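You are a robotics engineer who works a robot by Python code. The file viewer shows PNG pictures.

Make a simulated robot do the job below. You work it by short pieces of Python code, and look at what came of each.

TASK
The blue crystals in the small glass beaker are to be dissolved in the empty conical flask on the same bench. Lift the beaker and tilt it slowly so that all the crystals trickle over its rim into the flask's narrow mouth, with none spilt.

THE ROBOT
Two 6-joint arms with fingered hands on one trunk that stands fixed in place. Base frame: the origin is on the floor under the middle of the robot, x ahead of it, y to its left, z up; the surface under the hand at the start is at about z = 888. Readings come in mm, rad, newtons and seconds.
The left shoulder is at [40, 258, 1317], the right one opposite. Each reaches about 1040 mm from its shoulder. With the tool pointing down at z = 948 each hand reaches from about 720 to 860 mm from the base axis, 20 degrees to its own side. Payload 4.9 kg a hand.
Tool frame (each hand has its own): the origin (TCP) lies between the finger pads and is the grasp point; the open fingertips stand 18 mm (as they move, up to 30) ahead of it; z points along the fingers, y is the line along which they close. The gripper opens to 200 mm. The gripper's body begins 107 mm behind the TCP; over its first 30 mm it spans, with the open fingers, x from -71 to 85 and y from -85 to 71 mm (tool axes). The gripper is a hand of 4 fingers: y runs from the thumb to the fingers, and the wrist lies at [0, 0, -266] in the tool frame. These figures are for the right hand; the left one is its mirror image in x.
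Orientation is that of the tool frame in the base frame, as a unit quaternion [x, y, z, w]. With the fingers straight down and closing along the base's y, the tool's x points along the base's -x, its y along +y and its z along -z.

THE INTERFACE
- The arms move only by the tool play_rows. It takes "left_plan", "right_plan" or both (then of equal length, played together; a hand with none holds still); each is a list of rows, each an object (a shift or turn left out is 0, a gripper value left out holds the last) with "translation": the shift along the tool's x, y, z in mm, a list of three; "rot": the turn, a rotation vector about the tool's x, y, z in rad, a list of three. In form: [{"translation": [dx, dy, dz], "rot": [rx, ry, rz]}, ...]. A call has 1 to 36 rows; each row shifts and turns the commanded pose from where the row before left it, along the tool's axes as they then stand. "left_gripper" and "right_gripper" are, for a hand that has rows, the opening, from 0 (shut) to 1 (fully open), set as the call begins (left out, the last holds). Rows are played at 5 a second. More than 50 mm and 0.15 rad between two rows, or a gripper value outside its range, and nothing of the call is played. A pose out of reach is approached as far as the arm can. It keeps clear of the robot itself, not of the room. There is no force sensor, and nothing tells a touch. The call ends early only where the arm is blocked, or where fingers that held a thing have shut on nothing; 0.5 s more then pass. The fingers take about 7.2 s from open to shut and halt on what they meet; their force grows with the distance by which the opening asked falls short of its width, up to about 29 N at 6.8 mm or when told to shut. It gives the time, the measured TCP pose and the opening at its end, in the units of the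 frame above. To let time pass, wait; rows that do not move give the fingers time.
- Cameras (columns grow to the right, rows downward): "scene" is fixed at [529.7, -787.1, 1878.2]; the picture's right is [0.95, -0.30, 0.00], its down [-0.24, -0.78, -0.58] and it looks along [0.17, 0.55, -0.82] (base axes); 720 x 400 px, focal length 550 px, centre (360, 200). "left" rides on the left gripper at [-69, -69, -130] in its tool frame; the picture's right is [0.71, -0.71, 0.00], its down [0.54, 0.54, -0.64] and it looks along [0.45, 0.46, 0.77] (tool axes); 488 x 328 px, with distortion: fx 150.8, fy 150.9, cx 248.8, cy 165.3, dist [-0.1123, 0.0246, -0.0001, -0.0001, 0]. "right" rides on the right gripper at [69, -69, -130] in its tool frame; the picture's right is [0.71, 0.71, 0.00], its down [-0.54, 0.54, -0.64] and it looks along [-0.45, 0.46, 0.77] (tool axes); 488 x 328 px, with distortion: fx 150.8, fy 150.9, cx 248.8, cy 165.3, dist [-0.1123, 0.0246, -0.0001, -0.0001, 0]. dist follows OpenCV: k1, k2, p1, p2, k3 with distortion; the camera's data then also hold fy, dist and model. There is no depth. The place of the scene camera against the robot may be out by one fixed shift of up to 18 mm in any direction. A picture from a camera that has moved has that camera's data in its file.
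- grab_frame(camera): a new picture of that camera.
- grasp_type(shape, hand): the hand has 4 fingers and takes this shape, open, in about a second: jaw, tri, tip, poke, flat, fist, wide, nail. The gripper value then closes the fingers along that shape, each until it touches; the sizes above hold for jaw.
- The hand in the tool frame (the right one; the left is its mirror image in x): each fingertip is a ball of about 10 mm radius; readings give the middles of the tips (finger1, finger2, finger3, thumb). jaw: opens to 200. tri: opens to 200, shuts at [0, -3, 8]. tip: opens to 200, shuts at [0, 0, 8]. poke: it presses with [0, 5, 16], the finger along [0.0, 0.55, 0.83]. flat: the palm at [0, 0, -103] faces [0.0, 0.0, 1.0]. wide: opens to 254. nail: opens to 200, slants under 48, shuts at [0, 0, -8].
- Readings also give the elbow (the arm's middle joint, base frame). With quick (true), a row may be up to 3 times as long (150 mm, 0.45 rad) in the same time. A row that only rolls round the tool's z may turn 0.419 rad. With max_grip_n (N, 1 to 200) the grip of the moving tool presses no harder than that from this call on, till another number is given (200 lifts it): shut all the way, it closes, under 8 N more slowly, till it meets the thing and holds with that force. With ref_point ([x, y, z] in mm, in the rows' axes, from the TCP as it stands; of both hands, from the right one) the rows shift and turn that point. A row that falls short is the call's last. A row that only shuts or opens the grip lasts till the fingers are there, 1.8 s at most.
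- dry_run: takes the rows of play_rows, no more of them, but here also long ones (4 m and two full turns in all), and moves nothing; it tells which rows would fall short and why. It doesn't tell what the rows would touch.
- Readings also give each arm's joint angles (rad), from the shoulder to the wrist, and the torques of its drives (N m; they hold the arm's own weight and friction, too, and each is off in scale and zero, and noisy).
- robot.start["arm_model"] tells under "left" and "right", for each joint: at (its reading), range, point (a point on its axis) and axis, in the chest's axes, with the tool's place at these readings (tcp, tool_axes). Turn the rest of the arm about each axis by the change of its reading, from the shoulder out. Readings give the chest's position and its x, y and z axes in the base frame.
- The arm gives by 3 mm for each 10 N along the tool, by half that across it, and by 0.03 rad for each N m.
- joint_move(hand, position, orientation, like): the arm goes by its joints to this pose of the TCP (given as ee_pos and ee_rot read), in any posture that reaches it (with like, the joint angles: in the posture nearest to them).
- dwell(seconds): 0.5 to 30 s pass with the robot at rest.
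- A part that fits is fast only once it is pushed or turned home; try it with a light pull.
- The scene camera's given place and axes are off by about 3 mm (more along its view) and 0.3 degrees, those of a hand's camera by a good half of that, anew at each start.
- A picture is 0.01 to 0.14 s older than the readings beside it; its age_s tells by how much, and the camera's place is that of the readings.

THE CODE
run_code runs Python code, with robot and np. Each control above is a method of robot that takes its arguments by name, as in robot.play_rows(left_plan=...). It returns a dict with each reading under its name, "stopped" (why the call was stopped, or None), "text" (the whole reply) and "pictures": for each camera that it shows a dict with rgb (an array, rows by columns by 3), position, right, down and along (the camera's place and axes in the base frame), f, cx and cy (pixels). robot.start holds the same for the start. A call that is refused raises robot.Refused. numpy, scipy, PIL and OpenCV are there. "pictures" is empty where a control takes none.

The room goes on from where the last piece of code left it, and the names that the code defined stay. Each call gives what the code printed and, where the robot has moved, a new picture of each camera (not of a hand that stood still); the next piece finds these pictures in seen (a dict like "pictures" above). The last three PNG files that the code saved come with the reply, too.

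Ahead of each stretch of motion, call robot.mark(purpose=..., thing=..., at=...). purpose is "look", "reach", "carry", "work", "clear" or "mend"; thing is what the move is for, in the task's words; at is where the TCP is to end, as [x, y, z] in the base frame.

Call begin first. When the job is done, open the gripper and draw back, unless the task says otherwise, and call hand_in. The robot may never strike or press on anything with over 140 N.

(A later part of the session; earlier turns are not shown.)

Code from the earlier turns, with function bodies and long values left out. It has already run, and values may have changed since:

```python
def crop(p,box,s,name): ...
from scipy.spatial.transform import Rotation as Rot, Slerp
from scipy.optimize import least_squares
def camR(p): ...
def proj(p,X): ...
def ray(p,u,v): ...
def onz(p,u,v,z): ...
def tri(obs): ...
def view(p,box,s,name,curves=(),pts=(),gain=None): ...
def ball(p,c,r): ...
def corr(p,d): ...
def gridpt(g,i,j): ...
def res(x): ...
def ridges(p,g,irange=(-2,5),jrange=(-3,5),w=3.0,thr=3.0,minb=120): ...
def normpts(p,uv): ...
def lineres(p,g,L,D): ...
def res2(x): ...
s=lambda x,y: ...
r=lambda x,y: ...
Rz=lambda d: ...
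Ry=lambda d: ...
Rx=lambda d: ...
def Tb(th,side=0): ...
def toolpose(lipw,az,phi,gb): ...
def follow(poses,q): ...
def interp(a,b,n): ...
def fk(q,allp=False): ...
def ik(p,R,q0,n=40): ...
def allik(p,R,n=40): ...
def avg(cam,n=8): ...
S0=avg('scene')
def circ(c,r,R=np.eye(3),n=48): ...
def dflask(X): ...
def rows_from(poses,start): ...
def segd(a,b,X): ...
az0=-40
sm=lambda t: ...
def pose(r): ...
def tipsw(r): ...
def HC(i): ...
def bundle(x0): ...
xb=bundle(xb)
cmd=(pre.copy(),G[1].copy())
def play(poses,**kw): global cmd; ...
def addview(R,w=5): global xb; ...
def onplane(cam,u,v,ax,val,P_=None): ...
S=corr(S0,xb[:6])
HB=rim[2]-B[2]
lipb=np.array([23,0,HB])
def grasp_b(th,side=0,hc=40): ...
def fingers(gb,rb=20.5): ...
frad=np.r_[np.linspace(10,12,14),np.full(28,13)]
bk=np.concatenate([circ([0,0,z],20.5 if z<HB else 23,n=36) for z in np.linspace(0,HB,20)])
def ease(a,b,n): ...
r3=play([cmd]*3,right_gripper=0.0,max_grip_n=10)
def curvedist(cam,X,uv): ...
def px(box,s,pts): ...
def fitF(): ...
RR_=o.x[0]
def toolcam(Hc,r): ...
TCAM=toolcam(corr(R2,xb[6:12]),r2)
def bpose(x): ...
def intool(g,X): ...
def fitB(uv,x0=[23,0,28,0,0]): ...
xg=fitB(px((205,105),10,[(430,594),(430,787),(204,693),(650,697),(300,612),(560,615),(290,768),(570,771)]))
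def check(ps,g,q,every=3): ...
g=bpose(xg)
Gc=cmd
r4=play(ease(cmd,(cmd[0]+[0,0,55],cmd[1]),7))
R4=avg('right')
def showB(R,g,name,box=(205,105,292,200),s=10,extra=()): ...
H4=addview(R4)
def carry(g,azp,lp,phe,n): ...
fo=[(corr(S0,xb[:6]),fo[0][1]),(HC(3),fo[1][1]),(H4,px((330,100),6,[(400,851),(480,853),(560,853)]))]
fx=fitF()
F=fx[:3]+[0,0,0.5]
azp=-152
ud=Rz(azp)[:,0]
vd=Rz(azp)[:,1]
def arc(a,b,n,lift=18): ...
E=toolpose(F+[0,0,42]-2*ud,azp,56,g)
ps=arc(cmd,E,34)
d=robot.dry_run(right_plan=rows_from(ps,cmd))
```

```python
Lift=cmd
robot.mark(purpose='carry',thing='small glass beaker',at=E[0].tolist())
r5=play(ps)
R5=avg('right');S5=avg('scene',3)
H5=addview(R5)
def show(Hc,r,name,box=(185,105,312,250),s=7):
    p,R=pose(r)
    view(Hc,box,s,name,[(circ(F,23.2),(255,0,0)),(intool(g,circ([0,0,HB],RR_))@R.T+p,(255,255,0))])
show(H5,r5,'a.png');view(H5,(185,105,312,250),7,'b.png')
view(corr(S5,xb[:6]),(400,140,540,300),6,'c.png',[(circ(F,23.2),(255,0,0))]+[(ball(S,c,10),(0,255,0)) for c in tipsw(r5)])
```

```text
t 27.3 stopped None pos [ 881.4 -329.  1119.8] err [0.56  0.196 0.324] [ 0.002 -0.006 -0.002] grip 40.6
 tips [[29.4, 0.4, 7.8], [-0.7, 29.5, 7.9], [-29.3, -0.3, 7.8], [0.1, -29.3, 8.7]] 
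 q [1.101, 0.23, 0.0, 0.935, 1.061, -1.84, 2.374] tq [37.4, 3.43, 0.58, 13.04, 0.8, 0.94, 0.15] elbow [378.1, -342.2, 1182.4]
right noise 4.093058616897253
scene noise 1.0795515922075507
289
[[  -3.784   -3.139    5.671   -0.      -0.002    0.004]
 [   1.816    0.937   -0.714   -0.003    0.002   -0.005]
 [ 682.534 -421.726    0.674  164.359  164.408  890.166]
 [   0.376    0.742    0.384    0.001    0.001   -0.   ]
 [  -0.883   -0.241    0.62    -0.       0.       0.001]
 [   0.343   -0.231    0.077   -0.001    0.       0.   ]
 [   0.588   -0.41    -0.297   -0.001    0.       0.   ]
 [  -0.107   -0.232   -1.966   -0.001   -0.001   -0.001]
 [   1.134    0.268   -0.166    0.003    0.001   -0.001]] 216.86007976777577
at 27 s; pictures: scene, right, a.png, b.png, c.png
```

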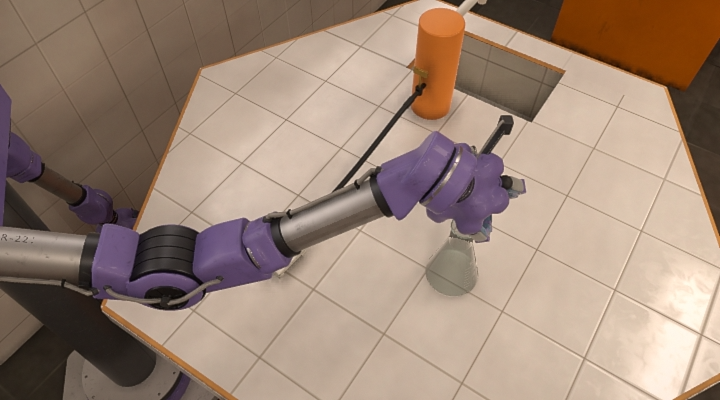

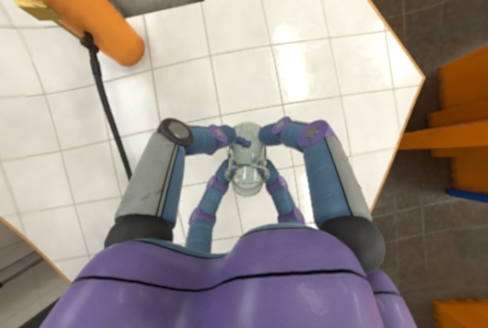

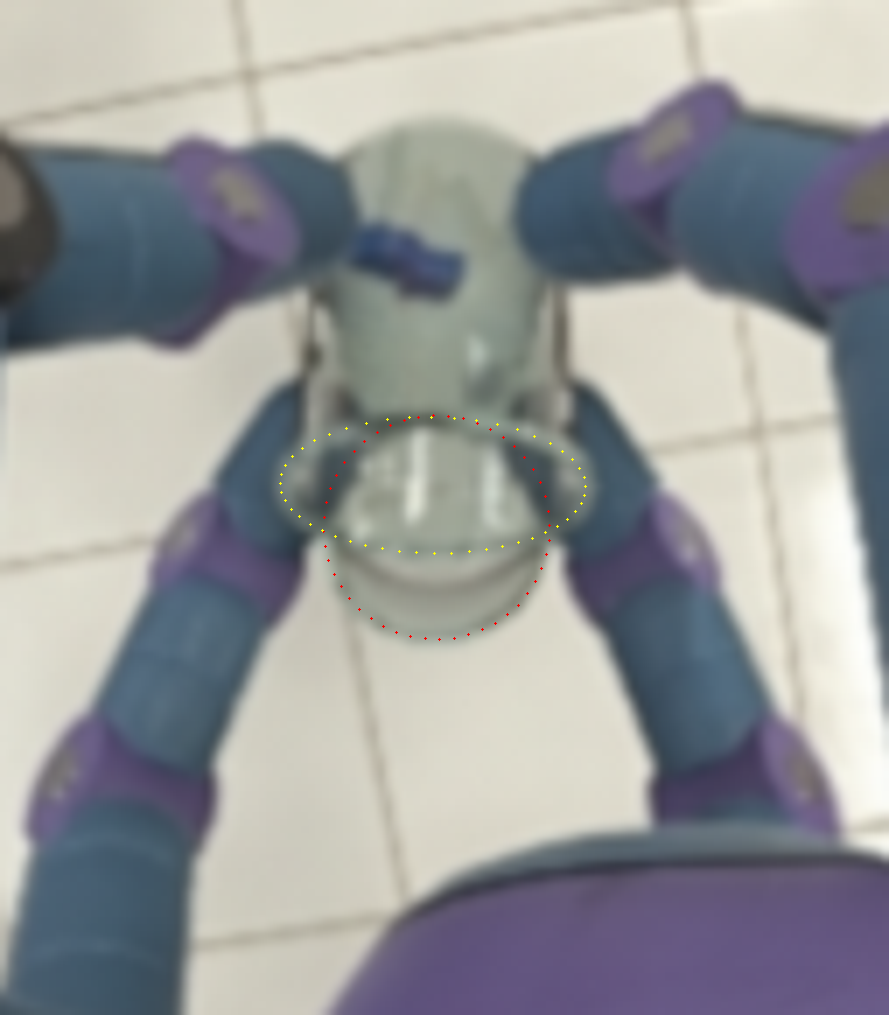

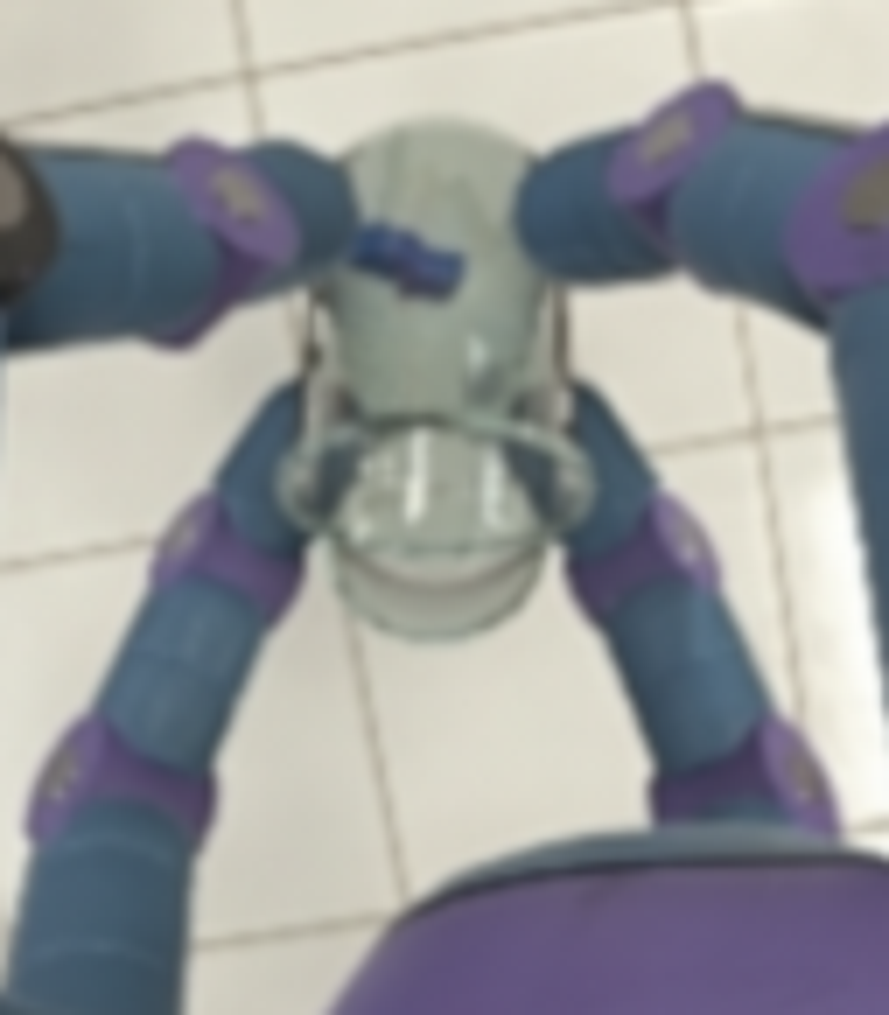

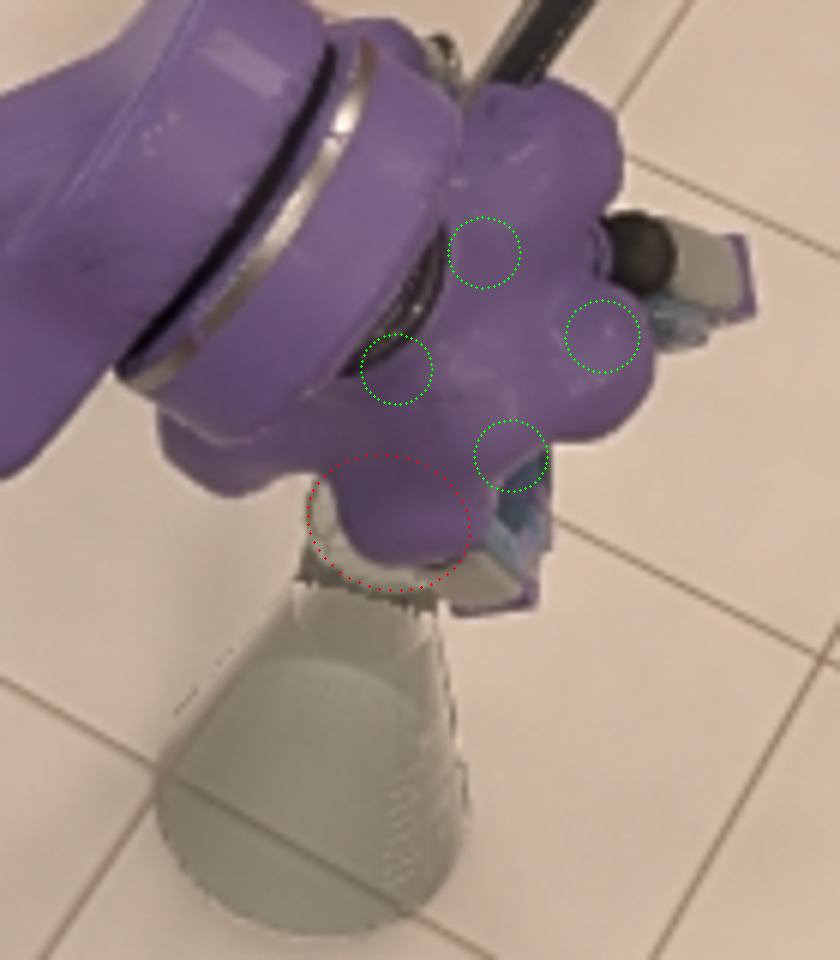

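```python
fo=[(corr(S0,xb[:6]),fo[0][1]),(HC(3),fo[1][1]),(HC(4),fo[2][1]),(H5,px((185,105),7,[(437,638),(380,624),(495,622),(340,582),(535,580)]))]
fx=fitF();F=fx[:3]+[0,0,0.5]
fg=fingers(g)
def clr(off,gap,ph):
    p,R=toolpose(F+[0,0,gap]+off*ud,azp,ph,g);return min((dflask(f@R.T+p)-frad).min() for f in fg)
for off in(-6,-9,-12):
    print(off,[[round(clr(off,gp,ph),1) for ph in(85,100,115,130)] for gp in(15,17,19)])
def pourpose(off,gap,ph,lat=1.0): return toolpose(F+[0,0,gap]+off*ud+lat*vd,azp,ph,g)
E2=pourpose(-11,18,86)
l0=cmd[0]+cmd[1]@g[1].T@(lipb-g[0]);l1=F+[0,0,18]-11*ud+1.0*vd
ps=[toolpose(l0+(l1-l0)*sm(t),azp,56+30*sm(t),g) for t in np.linspace(0,1,19)[1:]]
check(ps,g,r5['right_joint angles'])
assert clr(-11,18,86)>4
robot.mark(purpose='work',thing='pour the blue crystals from the beaker into the conical flask',at=pourpose(-11,18,120)[0].tolist())
r6=play(ps)
R6=avg('right');H6=addview(R6);show(H6,r6,'a.png');view(H6,(185,105,312,250),7,'b.png')
```

```text
flask [ 850.643 -344.927 1069.19    23.287] 1.2603860683864314
-6 [[np.float64(2.6), np.float64(2.6), np.float64(2.8), np.float64(2.8)], [np.float64(3.9), np.float64(3.9), np.float64(3.9), np.float64(3.7)], [np.float64(5.3), np.float64(5.3), np.float64(5.0), np.float64(4.5)]]
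-9 [[np.float64(3.0), np.float64(3.1), np.float64(3.2), np.float64(3.3)], [np.float64(4.2), np.float64(4.3), np.float64(4.1), np.float64(3.9)], [np.float64(5.6), np.float64(5.6), np.float64(5.2), np.float64(4.8)]]
-12 [[np.float64(3.6), np.float64(3.7), np.float64(3.7), np.float64(3.8)], [np.float64(4.8), np.float64(4.8), np.float64(4.5), np.float64(4.4)], [np.float64(6.1), np.float64(6.1), np.float64(5.4), np.float64(5.1)]]
2 [ 881. -329. 1119.] [ 1.07  0.24  0.    0.98  1.08 -1.82  2.37] 0.0 burner 251 elbow [ 375. -347. 1172.] fing 20.3 bk 25.3
5 [ 882. -329. 1118.] [ 0.99  0.27  0.    1.07  1.12 -1.72  2.33] 0.0 burner 248 elbow [ 360. -357. 1148.] fing 18.5 bk 25.8
8 [ 882. -328. 1116.] [ 0.9   0.3   0.    1.16  1.17 -1.57  2.26] 0.0 burner 249 elbow [ 341. -369. 1121.] fing 15.2 bk 25.1
11 [ 882. -328. 1113.] [ 0.81  0.33  0.    1.22  1.22 -1.41  2.17] 0.0 burner 251 elbow [ 320. -380. 1099.] fing 9.9 bk 23.1
14 [ 882. -329. 1111.] [ 0.75  0.35  0.    1.25  1.26 -1.28  2.09] 0.0 burner 252 elbow [ 305. -387. 1084.] fing 6.4 bk 20.7
17 [ 882. -329. 1111.] [ 0.73  0.36  0.    1.26  1.28 -1.23  2.05] 0.0 burner 252 elbow [ 299. -390. 1079.] fing 5.2 bk 19.6
max step 0.7466838232235267 0.0434536706772251
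t 31.0 stopped None pos [ 882.2 -328.4 1111.3] err [0.243 0.325 0.653] [ 0.001  0.001 -0.002] grip 40.6
 tips [[29.4, 0.4, 7.8], [-0.3, 29.6, 7.6], [-29.3, -0.3, 7.8], [0.1, -29.3, 8.7]] 
 q [0.733, 0.356, 0.0, 1.262, 1.276, -1.227, 2.054] tq [32.32, 8.25, 0.71, 13.42, 1.17, 1.57, 0.08] elbow [297.3, -387.9, 1079.1]
right noise 7.597487488947534
217
[[  -3.709   -3.345    5.448   -0.      -0.002    0.003]
 [   2.209    0.462   -0.999   -0.003    0.003   -0.006]
 [ 682.699 -421.078    0.675  164.586  164.607  889.363]
 [   0.312    0.888    0.564    0.001    0.001   -0.   ]
 [  -0.83    -0.379    0.666   -0.       0.001    0.001]
 [   0.43    -0.481    0.237   -0.001    0.       0.   ]
 [   0.68    -0.677   -0.103   -0.001    0.       0.   ]
 [  -0.014   -0.429   -1.798   -0.001   -0.001   -0.   ]
 [   0.256    0.04     0.377    0.003    0.      -0.001]
 [   1.193    0.221   -1.661    0.       0.001   -0.   ]] 275.70980565788204
at 31 s; pictures: scene, right, a.png, b.png
```

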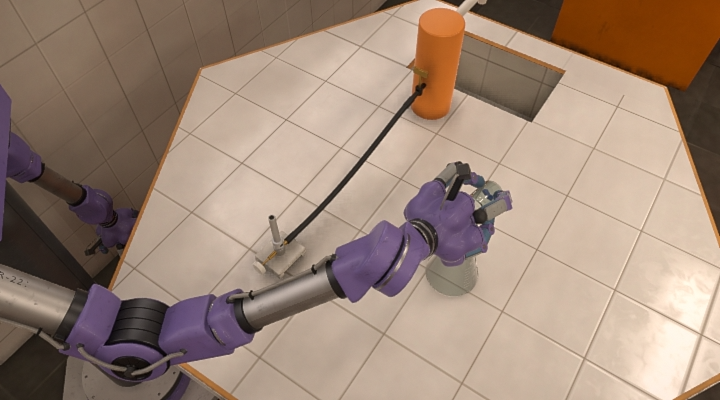

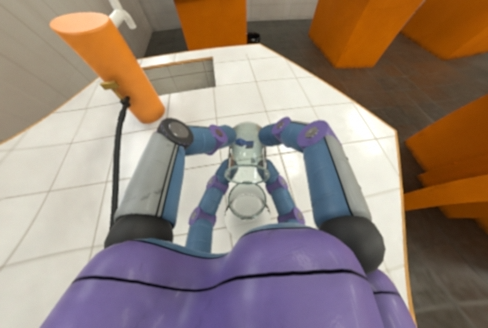

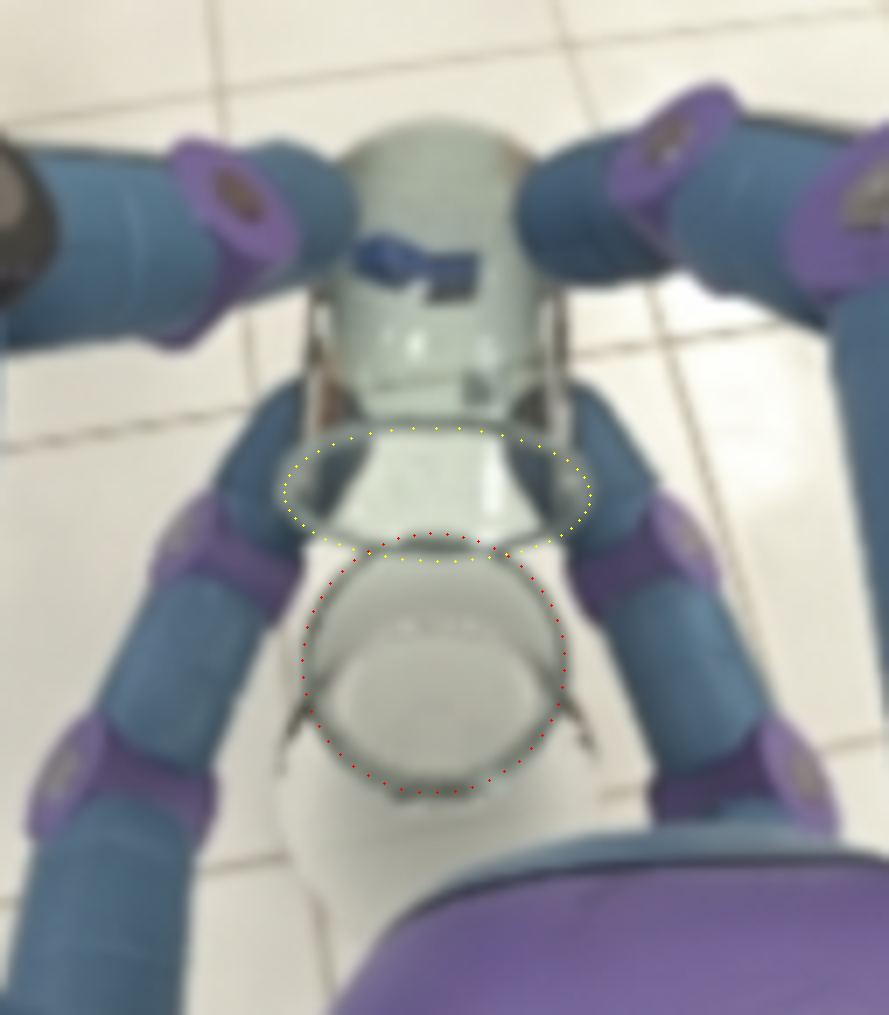

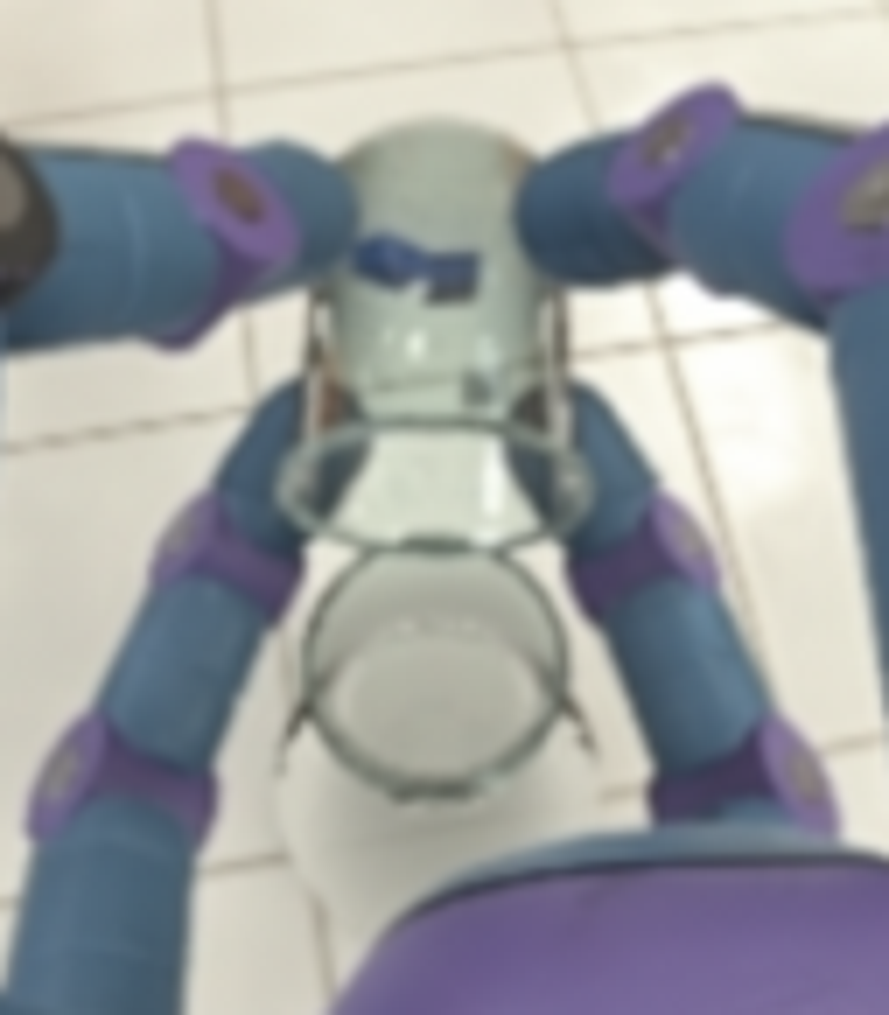

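```python
def rel(r,uv):
    p,R=pose(r);lw=p+R@intool(g,lipb)
    o=least_squares(lambda x:curvedist(TCAM,(circ([x[0],x[1],F[2]-.5],x[2],n=720)-p)@R,uv),[F[0],F[1],23])
    d=lw-np.r_[o.x[:2],F[2]];print('flask',o.x,np.abs(o.fun).max(),'lip along,lat,gap',d@ud,d@vd,d[2])
rel(r6,px((185,105),7,[(436,540),(306,665),(564,665),(435,790),(345,572),(526,572),(350,760),(522,760)]))
xg2=fitB(px((185,105),7,[(436,421),(436,551),(286,490),(587,492),(345,434),(528,435),(345,537),(528,540)]))
for uv in px((185,105),7,[(388,260),(452,276)]):
    d=g[1]@ray(TCAM,*uv);o_=g[0]+g[1]@TCAM['position'];print('crystal',o_+d*(14-o_[0])/d[0])
```

```text
flask [ 849.408 -345.479   22.569] 0.40631601473171497 lip along,lat,gap -12.69369463296979 0.8314911635201997 18.674325106207107
beaker [21.252 -0.261 25.994 -0.211 -0.271] 1.1593995631090812
crystal [14.    -9.97   1.769]
crystal [14.     1.645  5.316]
at 31 s; pictures: none, as the robot has not moved
```

```python
ps=[pourpose(-11+1.5*sm(t*2),18-1.0*sm(t*2),86+18*t,1+0.7*sm(t*2)) for t in np.linspace(0,1,37)[1:]]
r7=play(ps)
R7=avg('right',4)
def show2(Rp,r,name,box=(185,105,312,250),s=7):
    p,R=pose(r);c=dict(TCAM);c['rgb']=Rp['rgb']
    view(c,box,s,name,[((circ([849.4,-345.5,F[2]-.5],22.6,n=24)-p)@R,(255,0,0))])
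show2(R7,r7,'a.png')
```

```text
t 38.3 stopped None pos [ 873.  -334.3 1115.4] err [-0.649 -0.365 -0.619] [-0.005  0.004  0.005] grip 41.9
 tips [[29.4, 0.4, 7.8], [-0.3, 29.6, 7.6], [-29.3, -0.3, 7.8], [0.5, -29.9, 7.4]] 
 q [0.59, 0.403, 0.0, 1.286, 1.578, -0.869, 1.651] tq [30.35, 9.57, 0.42, 13.12, 1.21, 1.39, 0.09] elbow [259.5, -402.8, 1049.8]
right noise 2.985308767545306
at 38 s; pictures: scene, right, a.png
```

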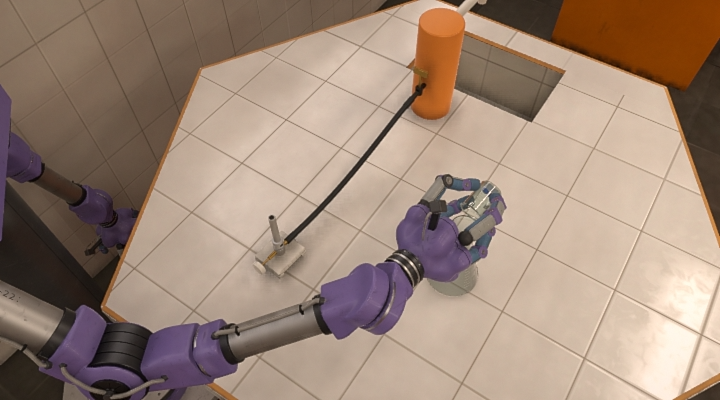

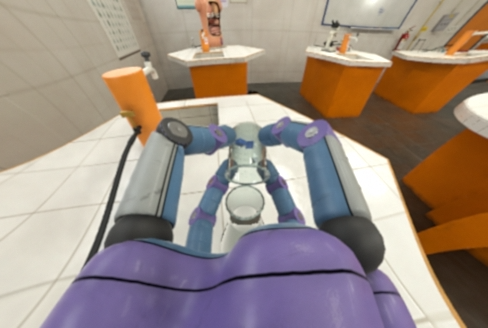

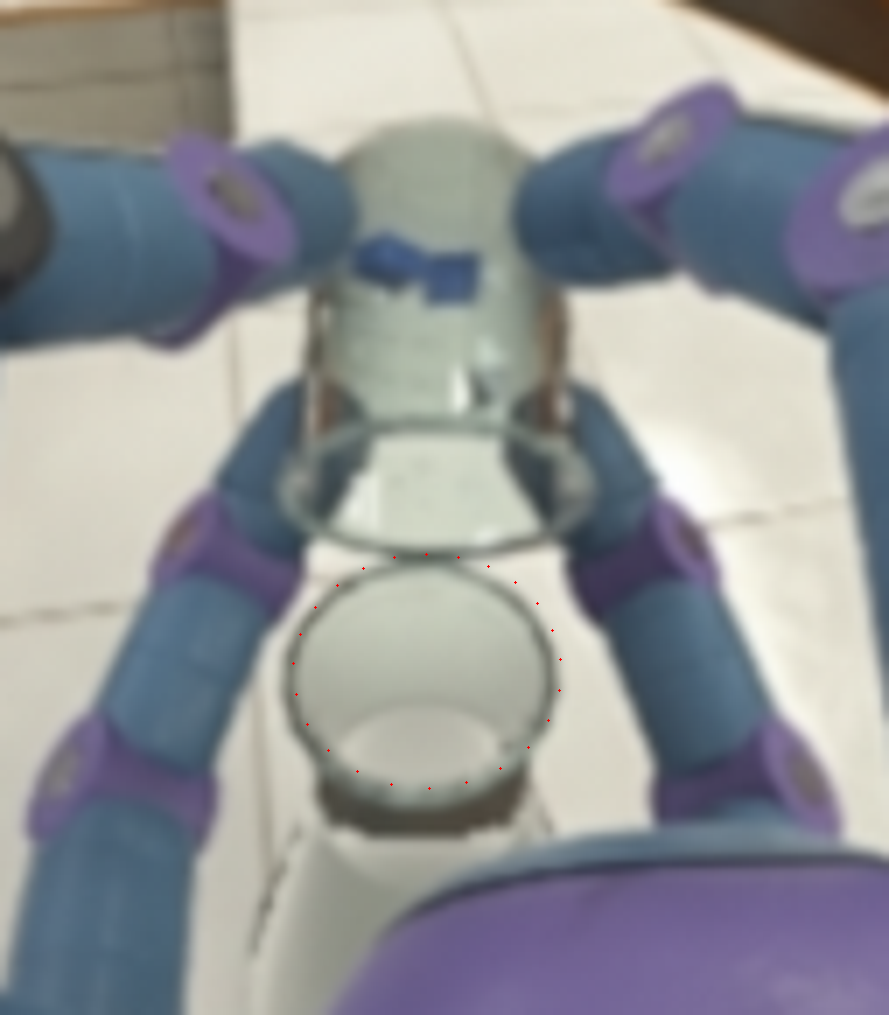

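```python
rel(r7,px((185,105),7,[(422,562),(289,678),(553,678),(422,795),(330,592),(514,592),(335,767),(510,767)]))
ps=[pourpose(-9.5,17,104+14*t,1.7-0.5*t) for t in np.linspace(0,1,37)[1:]]
r8=play(ps)
R8=avg('right',4);show2(R8,r8,'a.png')
```

```text
flask [ 847.764 -345.308   22.375] 0.26223640584374475 lip along,lat,gap -11.314395961285445 2.8799051793197896 16.47292410478508
t 45.7 stopped None pos [ 869.  -337.  1121.6] err [2.269 0.048 2.588] [ 0.001  0.006 -0.003] grip 40.2
 tips [[29.4, 0.4, 7.8], [-0.3, 29.6, 7.6], [-29.3, -0.3, 7.8], [0.1, -30.8, 7.7]] 
 q [0.534, 0.384, 0.0, 1.22, 2.032, -0.714, 1.14] tq [28.87, 9.34, 0.62, 13.47, 1.25, 0.66, 0.08] elbow [243.3, -398.4, 1036.9]
right noise 4.1173459916541
at 46 s; pictures: scene, right, a.png
```

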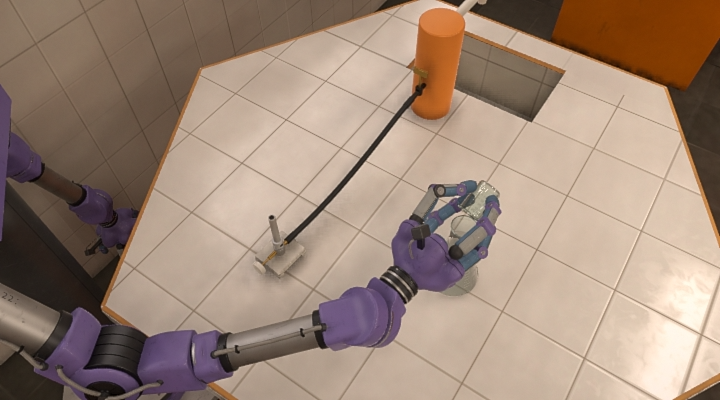

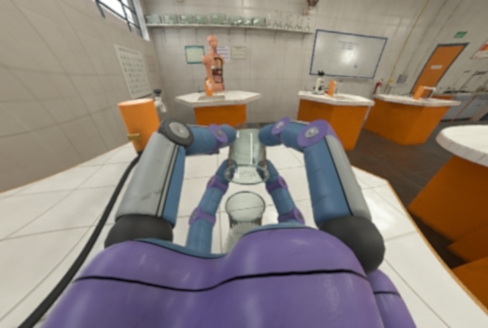

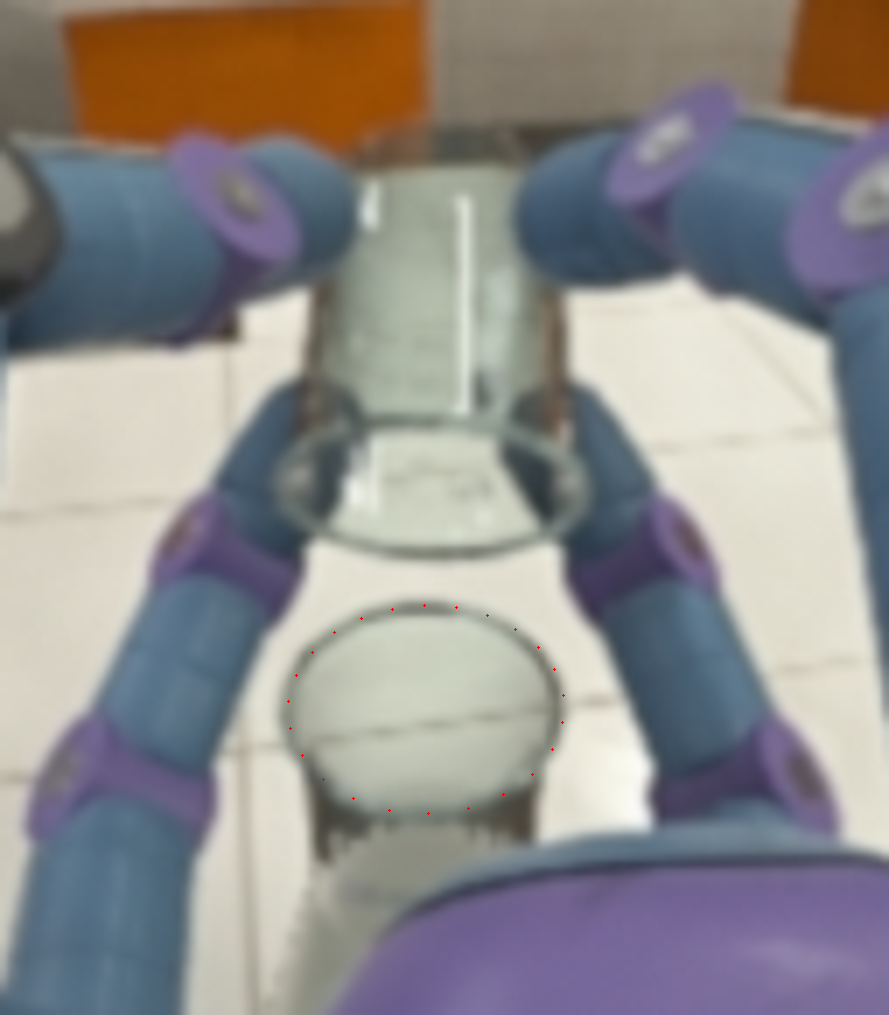

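```python
S8=avg('scene',3)
view(S8,(400,165,530,315),7,'a.png')
g=bpose([21,-0.25,26,0.3,-0.4])
# set-down pose: as gripped, with the beaker upright
Dn=(Gc[0].copy(),Rz(az0)@g[1]);Up=(Dn[0]+[0,0,25],Dn[1])
a=cmd
def back(n):
    out=[];R1_=Rot.from_matrix(a[1]);Rm=Rot.from_matrix(toolpose(F,azp,48,g)[1]);R3_=Rot.from_matrix(Up[1])
    sl=lambda A,B_,t:A*Rot.from_rotvec((A.inv()*B_).as_rotvec()*t)
    for t in np.linspace(0,1,n+1)[1:]:
        u=0.5*sm(t/.95)+0.5*np.clip(t/.95,0,1)
        R=sl(sl(R1_,Rm,u),sl(Rm,R3_,u),u).as_matrix()
        xy=a[0][:2]+(Up[0][:2]-a[0][:2])*sm((t-.08)/.72)
        z=a[0][2]+16*sm(t/.25)+(Up[0][2]-a[0][2]-16)*sm((t-.42)/.58)
        out.append((np.r_[xy,z],R))
    return out
ps=back(36);check(ps,g,r8['right_joint angles'],2)
print('tilt',[round(np.degrees(np.arccos(min(1,(R@g[1].T)[2,2])))) for p,R in ps])
print(robot.dry_run(right_plan=rows_from(ps,cmd))['text'])
```

```text
scene noise 1.0799055322622573
1 [ 867. -337. 1121.] [ 0.53  0.4   0.    1.27  1.86 -0.74  1.33] 0.0 burner 252 elbow [ 244. -404. 1038.] fing 5.2 bk 23.7
3 [ 866. -338. 1126.] [ 0.56  0.42  0.    1.31  1.67 -0.82  1.56] 0.0 burner 260 elbow [ 249. -410. 1045.] fing 9.2 bk 29.8
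5 [ 860. -342. 1131.] [ 0.59  0.45  0.    1.35  1.54 -0.95  1.76] 0.0 burner 274 elbow [ 254. -419. 1054.] fing 15.1 bk 35.1
7 [ 849. -350. 1134.] [ 0.62  0.47  0.    1.38  1.48 -1.13  1.91] 0.0 burner 291 elbow [ 261. -429. 1066.] fing 22.6 bk 37.9
9 [ 835. -361. 1135.] [ 0.67  0.5   0.    1.39  1.47 -1.33  2.01] 0.0 burner 306 elbow [ 270. -437. 1080.] fing 29.9 bk 41.8
11 [ 817. -374. 1135.] [ 0.72  0.52  0.    1.39  1.48 -1.55  2.07] 0.0 burner 320 elbow [ 280. -443. 1095.] fing 38.9 bk 36.5
13 [ 798. -388. 1135.] [ 0.78  0.52  0.    1.37  1.52 -1.77  2.1 ] 0.0 burner 329 elbow [ 291. -445. 1109.] fing 58.7 bk 38.3
15 [ 778. -403. 1134.] [ 0.83  0.52  0.    1.35  1.55 -1.99  2.1 ] 0.0 burner 334 elbow [ 302. -445. 1123.] fing 77.9 bk 58.0
17 [ 758. -418. 1125.] [ 0.86  0.51  0.    1.34  1.58 -2.19  2.06] 0.0 burner 333 elbow [ 309. -442. 1130.] fing 83.1 bk 74.4
19 [ 739. -433. 1110.] [ 0.86  0.5   0.    1.34  1.59 -2.35  1.99] 0.0 burner 329 elbow [ 311. -438. 1129.] fing 88.3 bk 85.8
21 [ 722. -445. 1088.] [ 0.84  0.49  0.    1.35  1.58 -2.47  1.88] 0.0 burner 321 elbow [ 309. -433. 1122.] fing 91.9 bk 104.1
23 [ 708. -456. 1063.] [ 0.8   0.47  0.    1.38  1.52 -2.53  1.72] 0.0 burner 310 elbow [ 303. -427. 1109.] fing 97.0 bk 125.1
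25 [ 698. -463. 1037.] [ 0.75  0.45  0.    1.41  1.41 -2.53  1.51] 0.0 burner 296 elbow [ 294. -420. 1093.] fing 102.5 bk 133.5
27 [ 693. -467. 1011.] [ 0.7   0.42  0.    1.44  1.27 -2.47  1.26] 0.0 burner 279 elbow [ 285. -410. 1077.] fing 113.1 bk 135.8
29 [ 693. -467.  988.] [ 0.65  0.39  0.    1.46  1.11 -2.39  1.01] 0.0 burner 259 elbow [ 276. -399. 1062.] fing 117.4 bk 132.9
31 [ 693. -467.  968.] [ 0.61  0.36  0.    1.48  0.99 -2.3   0.79] 0.0 burner 244 elbow [ 267. -391. 1049.] fing 115.2 bk 130.1
33 [ 693. -467.  955.] [ 0.57  0.35  0.    1.5   0.9  -2.23  0.61] 0.0 burner 233 elbow [ 258. -385. 1039.] fing 104.6 bk 128.4
35 [ 693. -467.  951.] [ 0.56  0.35  0.    1.5   0.88 -2.21  0.59] 0.0 burner 231 elbow [ 256. -385. 1037.] fing 102.9 bk 127.8
max step 15.230579842491492 0.10802833533160233
tilt [117, 114, 111, 108, 105, 101, 98, 94, 90, 86, 82, 78, 74, 70, 65, 61, 57, 53, 49, 45, 41, 37, 33, 29, 26, 22, 19, 15, 12, 9, 7, 4, 2, 0, 0, 0]
every row is in reach
right fingertips at the last pose, as now bent (base frame): [[693.0, -440.0, 939.0], [723.0, -466.0, 954.0], [696.0, -497.0, 954.0], [666.0, -472.0, 939.0]]
at 46 s; pictures: scene, a.png
```

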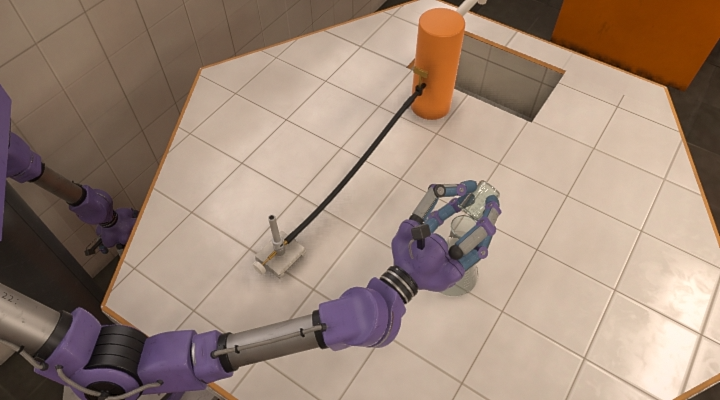

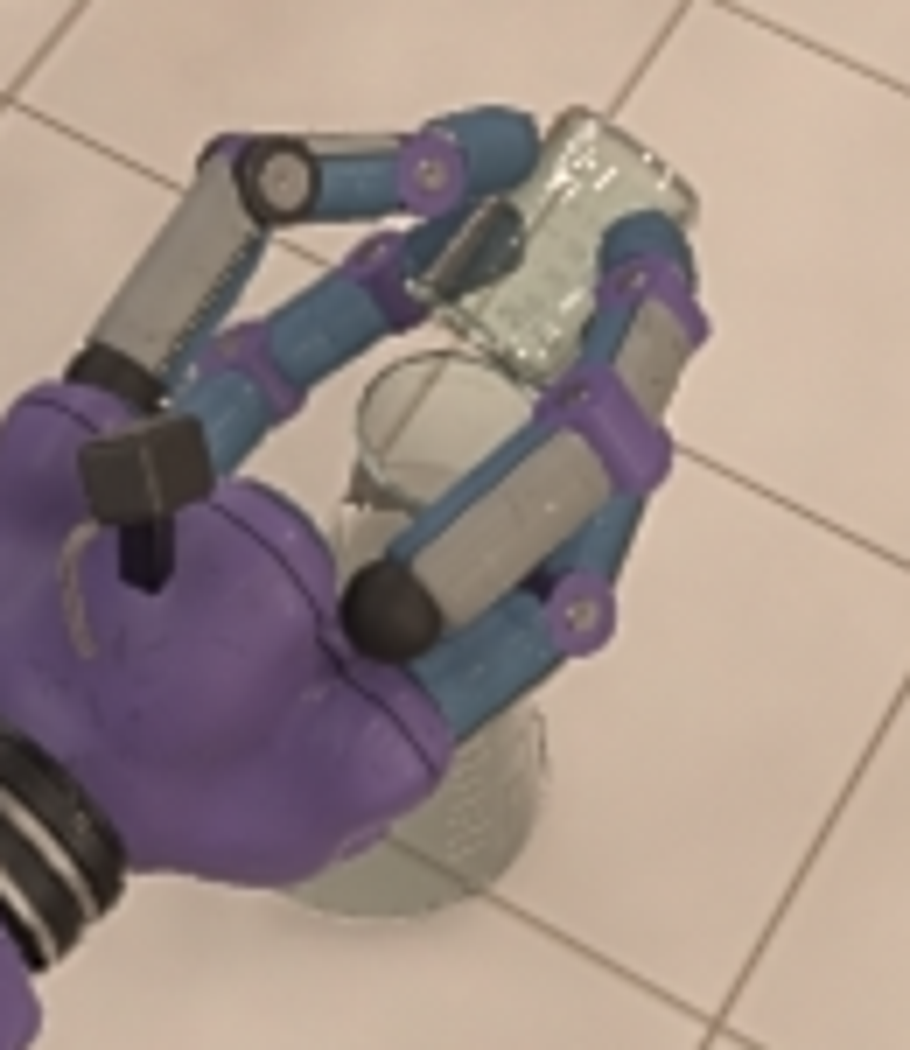

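```python
def back(n):
    out=[];R1_=Rot.from_matrix(a[1]);Rm=Rot.from_matrix(toolpose(F,azp,48,g)[1]);R3_=Rot.from_matrix(Up[1])
    sl=lambda A,B_,t:A*Rot.from_rotvec((A.inv()*B_).as_rotvec()*t)
    ts=np.linspace(0,1,n+1)[1:];v=sm((ts-.5/n)/.14)*sm((1-ts+.5/n)/.2);us=np.cumsum(v)/v.sum()
    for t,u in zip(ts,us):
        R=sl(sl(R1_,Rm,u),sl(Rm,R3_,u),u).as_matrix()
        xy=a[0][:2]+(Up[0][:2]-a[0][:2])*sm((t-.08)/.72)
        z=a[0][2]+16*sm(t/.14)+(Up[0][2]-a[0][2]-16)*sm((t-.42)/.58)
        out.append((np.r_[xy,z],R))
    return out
ps=back(36);check(ps,g,r8['right_joint angles'],2)
fg=fingers(g)
cl=[min(min((dflask(f@R.T+p)-frad).min() for f in fg),dflask(intool(g,bk)@R.T+p).min()) for p,R in ps]
d=robot.dry_run(right_plan=rows_from(ps,cmd))['text'];print(d,np.round(cl))
assert d.startswith('every row') and min(cl)>4 and min(cl[5:])>10
robot.mark(purpose='carry',thing='empty small glass beaker, back to its place',at=Dn[0].tolist())
r9=play(ps)
R9=avg('right',4);S9=avg('scene',4)
view(S9,(400,195,510,315),8,'a.png');showB(R9,g,'b.png');view(R9,(320,90,470,290),5,'c.png')
```

```text
1 [ 867. -337. 1125.] [ 0.53  0.39  0.    1.24  1.99 -0.72  1.19] 0.0 burner 248 elbow [ 244. -401. 1036.] fing 6.9 bk 25.7
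3 [ 866. -338. 1133.] [ 0.55  0.42  0.    1.3   1.76 -0.77  1.46] 0.0 burner 258 elbow [ 247. -409. 1042.] fing 14.4 bk 35.6
5 [ 860. -342. 1135.] [ 0.58  0.45  0.    1.35  1.56 -0.92  1.74] 0.0 burner 274 elbow [ 252. -419. 1053.] fing 18.6 bk 38.7
7 [ 849. -350. 1135.] [ 0.62  0.47  0.    1.38  1.48 -1.12  1.91] 0.0 burner 291 elbow [ 261. -429. 1066.] fing 22.9 bk 38.3
9 [ 835. -361. 1135.] [ 0.67  0.5   0.    1.39  1.47 -1.33  2.01] 0.0 burner 306 elbow [ 270. -437. 1080.] fing 30.0 bk 41.8
11 [ 817. -374. 1135.] [ 0.72  0.52  0.    1.39  1.48 -1.55  2.07] 0.0 burner 320 elbow [ 280. -442. 1095.] fing 38.9 bk 36.5
13 [ 798. -388. 1135.] [ 0.77  0.53  0.    1.37  1.52 -1.76  2.1 ] 0.0 burner 330 elbow [ 289. -446. 1109.] fing 58.5 bk 38.4
15 [ 778. -403. 1134.] [ 0.82  0.53  0.    1.36  1.56 -1.97  2.1 ] 0.0 burner 336 elbow [ 298. -447. 1121.] fing 78.1 bk 57.7
17 [ 758. -418. 1125.] [ 0.84  0.53  0.    1.35  1.59 -2.15  2.07] 0.0 burner 338 elbow [ 303. -447. 1127.] fing 84.0 bk 74.9
19 [ 739. -433. 1110.] [ 0.84  0.52  0.    1.35  1.6  -2.3   2.01] 0.0 burner 335 elbow [ 304. -445. 1126.] fing 89.3 bk 86.0
21 [ 722. -445. 1088.] [ 0.83  0.51  0.    1.36  1.59 -2.41  1.92] 0.0 burner 329 elbow [ 302. -441. 1120.] fing 94.0 bk 103.4
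23 [ 708. -456. 1063.] [ 0.79  0.49  0.    1.38  1.54 -2.49  1.77] 0.0 burner 318 elbow [ 298. -434. 1109.] fing 97.9 bk 124.1
25 [ 698. -463. 1037.] [ 0.75  0.46  0.    1.41  1.44 -2.51  1.57] 0.0 burner 302 elbow [ 292. -425. 1094.] fing 102.2 bk 132.8
27 [ 693. -467. 1011.] [ 0.7   0.43  0.    1.44  1.29 -2.47  1.31] 0.0 burner 282 elbow [ 284. -413. 1078.] fing 111.2 bk 135.4
29 [ 693. -467.  988.] [ 0.65  0.39  0.    1.46  1.11 -2.39  1.01] 0.0 burner 259 elbow [ 276. -399. 1061.] fing 117.5 bk 132.9
31 [ 693. -467.  968.] [ 0.6   0.36  0.    1.49  0.97 -2.29  0.75] 0.0 burner 242 elbow [ 266. -389. 1047.] fing 113.2 bk 130.4
33 [ 693. -467.  955.] [ 0.57  0.35  0.    1.5   0.9  -2.23  0.61] 0.0 burner 234 elbow [ 258. -386. 1039.] fing 104.8 bk 128.4
35 [ 693. -467.  951.] [ 0.56  0.35  0.    1.5   0.88 -2.21  0.59] 0.0 burner 231 elbow [ 256. -385. 1037.] fing 102.9 bk 127.8
max step 15.230579842491494 0.1238544341397179
every row is in reach
right fingertips at the last pose, as now bent (base frame): [[693.0, -440.0, 938.0], [724.0, -465.0, 954.0], [696.0, -497.0, 954.0], [666.0, -472.0, 939.0]] [  5.   7.  10.  14.  17.  19.  20.  23.  27.  30.  33.  36.  35.  38.  47.  58.  68.  75.  80.  86.  93.  94.  95.  98. 101. 102. 105. 111. 117.
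 118. 119. 113. 108. 105. 103. 103.]
t 53.1 stopped None pos [ 692.9 -467.4  953.8] err [0.261 0.072 3.111] [-0.001 -0.001 -0.009] grip 41.7
 tips [[29.8, -0.4, 6.8], [0.8, 29.2, 8.2], [-29.3, -0.3, 7.8], [0.1, -30.8, 7.7]] 
 q [0.567, 0.344, 0.0, 1.499, 0.883, -2.218, 0.599] tq [27.46, 9.13, 0.53, 12.21, -0.16, 0.17, 0.07] elbow [254.2, -384.5, 1037.2]
right noise 6.596549189138593
scene noise 1.0808151019827568
at 53 s; pictures: scene, right, a.png, b.png, c.png
```

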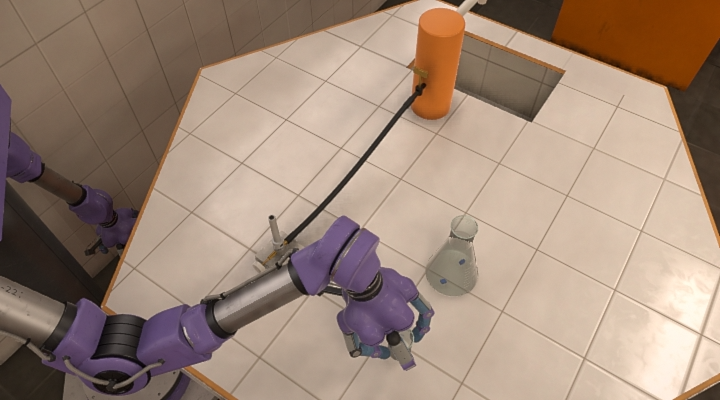

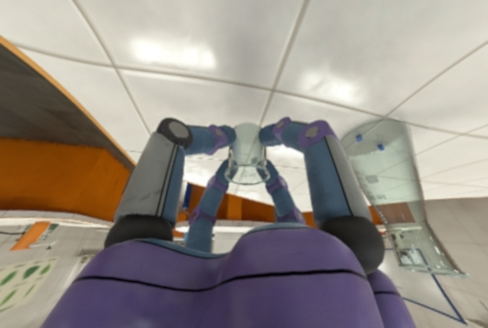

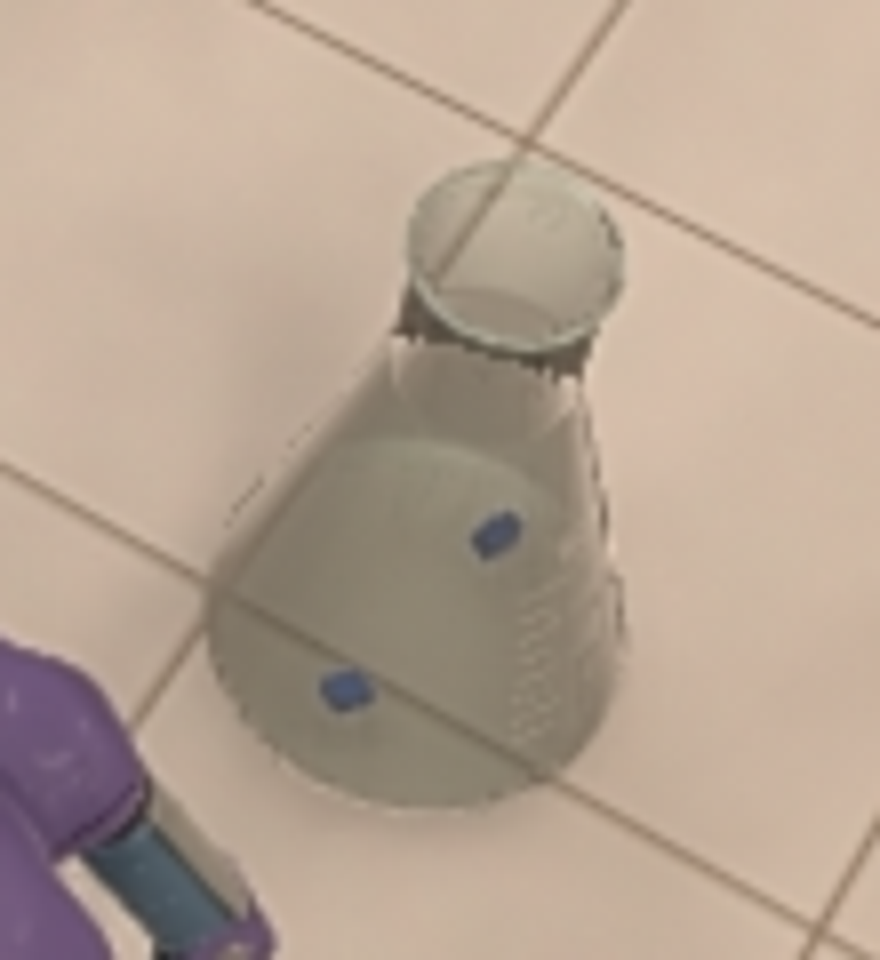

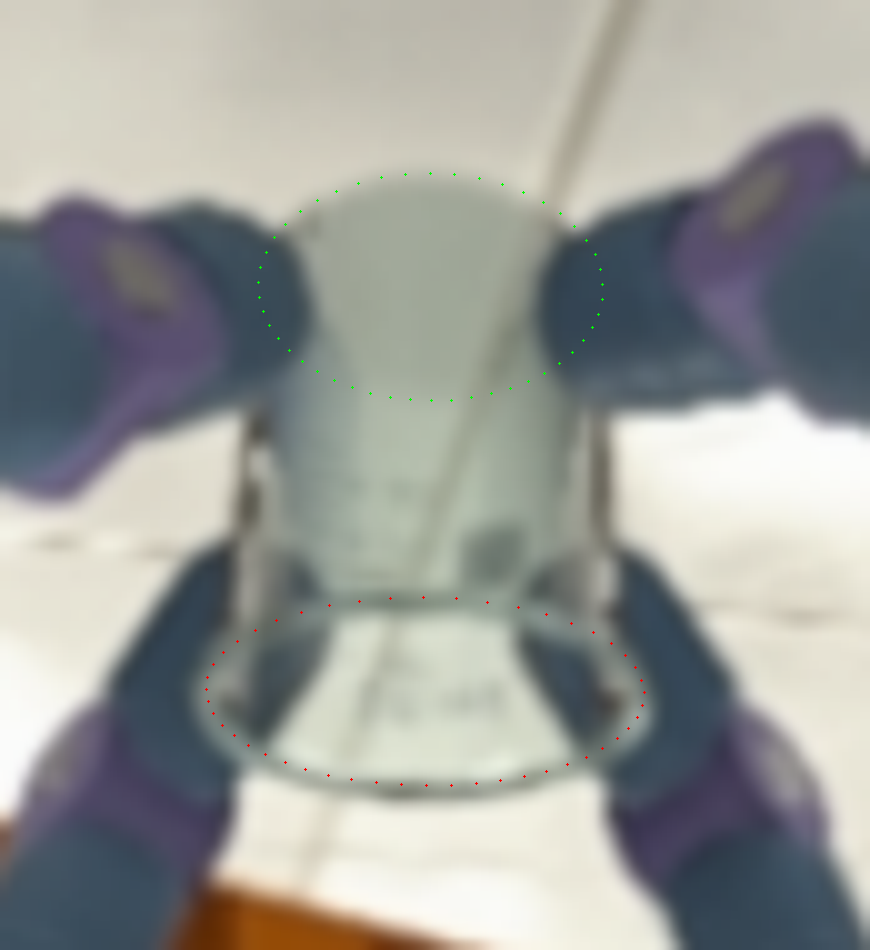

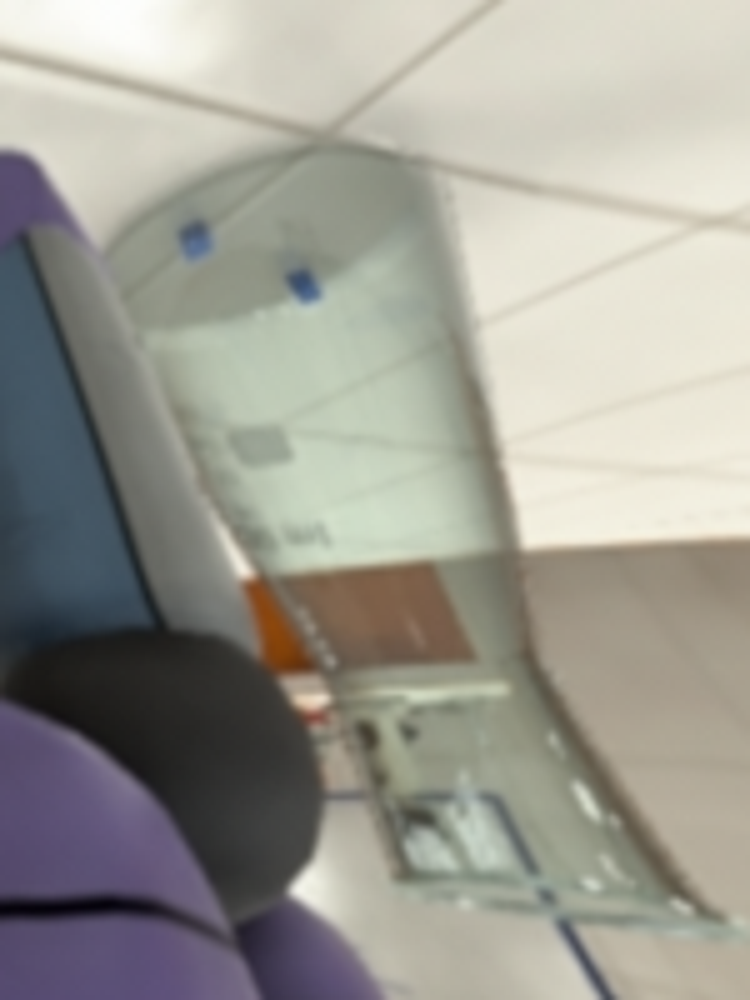

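```python
SS=corr(S9,xb[:6]);H9=corr(R9,xb[6:12])
for a_,b_ in[((346,690),(196,240)),((497,536),(303,285))]:
    X,e=tri([(SS,*px((400,195),8,a_)),(H9,*px((320,90),5,b_))]);print('crystal',X,'from flask axis',np.hypot(*(X-F)[:2]))
D2=(np.r_[Dn[0][:2],923.2],Dn[1])
robot.mark(purpose='carry',thing='empty small glass beaker, back to its place',at=D2[0].tolist())
r10=play(ease(cmd,D2,8))
R10=avg('right',4);showB(R10,g,'a.png')
```

```text
crystal [ 827.829 -357.38   896.985] from flask axis 25.991109045024242
crystal [ 880.841 -328.793  896.575] from flask axis 34.23844220327066
t 55.0 stopped None pos [ 691.6 -466.9  925.6] err [-1.039  0.572  2.4  ] [-0.001 -0.001 -0.009] grip 41.7
 tips [[29.8, -0.4, 6.8], [0.8, 29.2, 8.2], [-29.3, -0.3, 7.8], [0.1, -30.8, 7.7]] 
 q [0.536, 0.335, 0.0, 1.475, 0.826, -2.135, 0.555] tq [27.24, 8.72, 0.6, 12.51, -0.31, 0.08, 0.11] elbow [245.9, -379.0, 1030.1]
right noise 1.4268847231783732
at 55 s; pictures: scene, right, a.png
```

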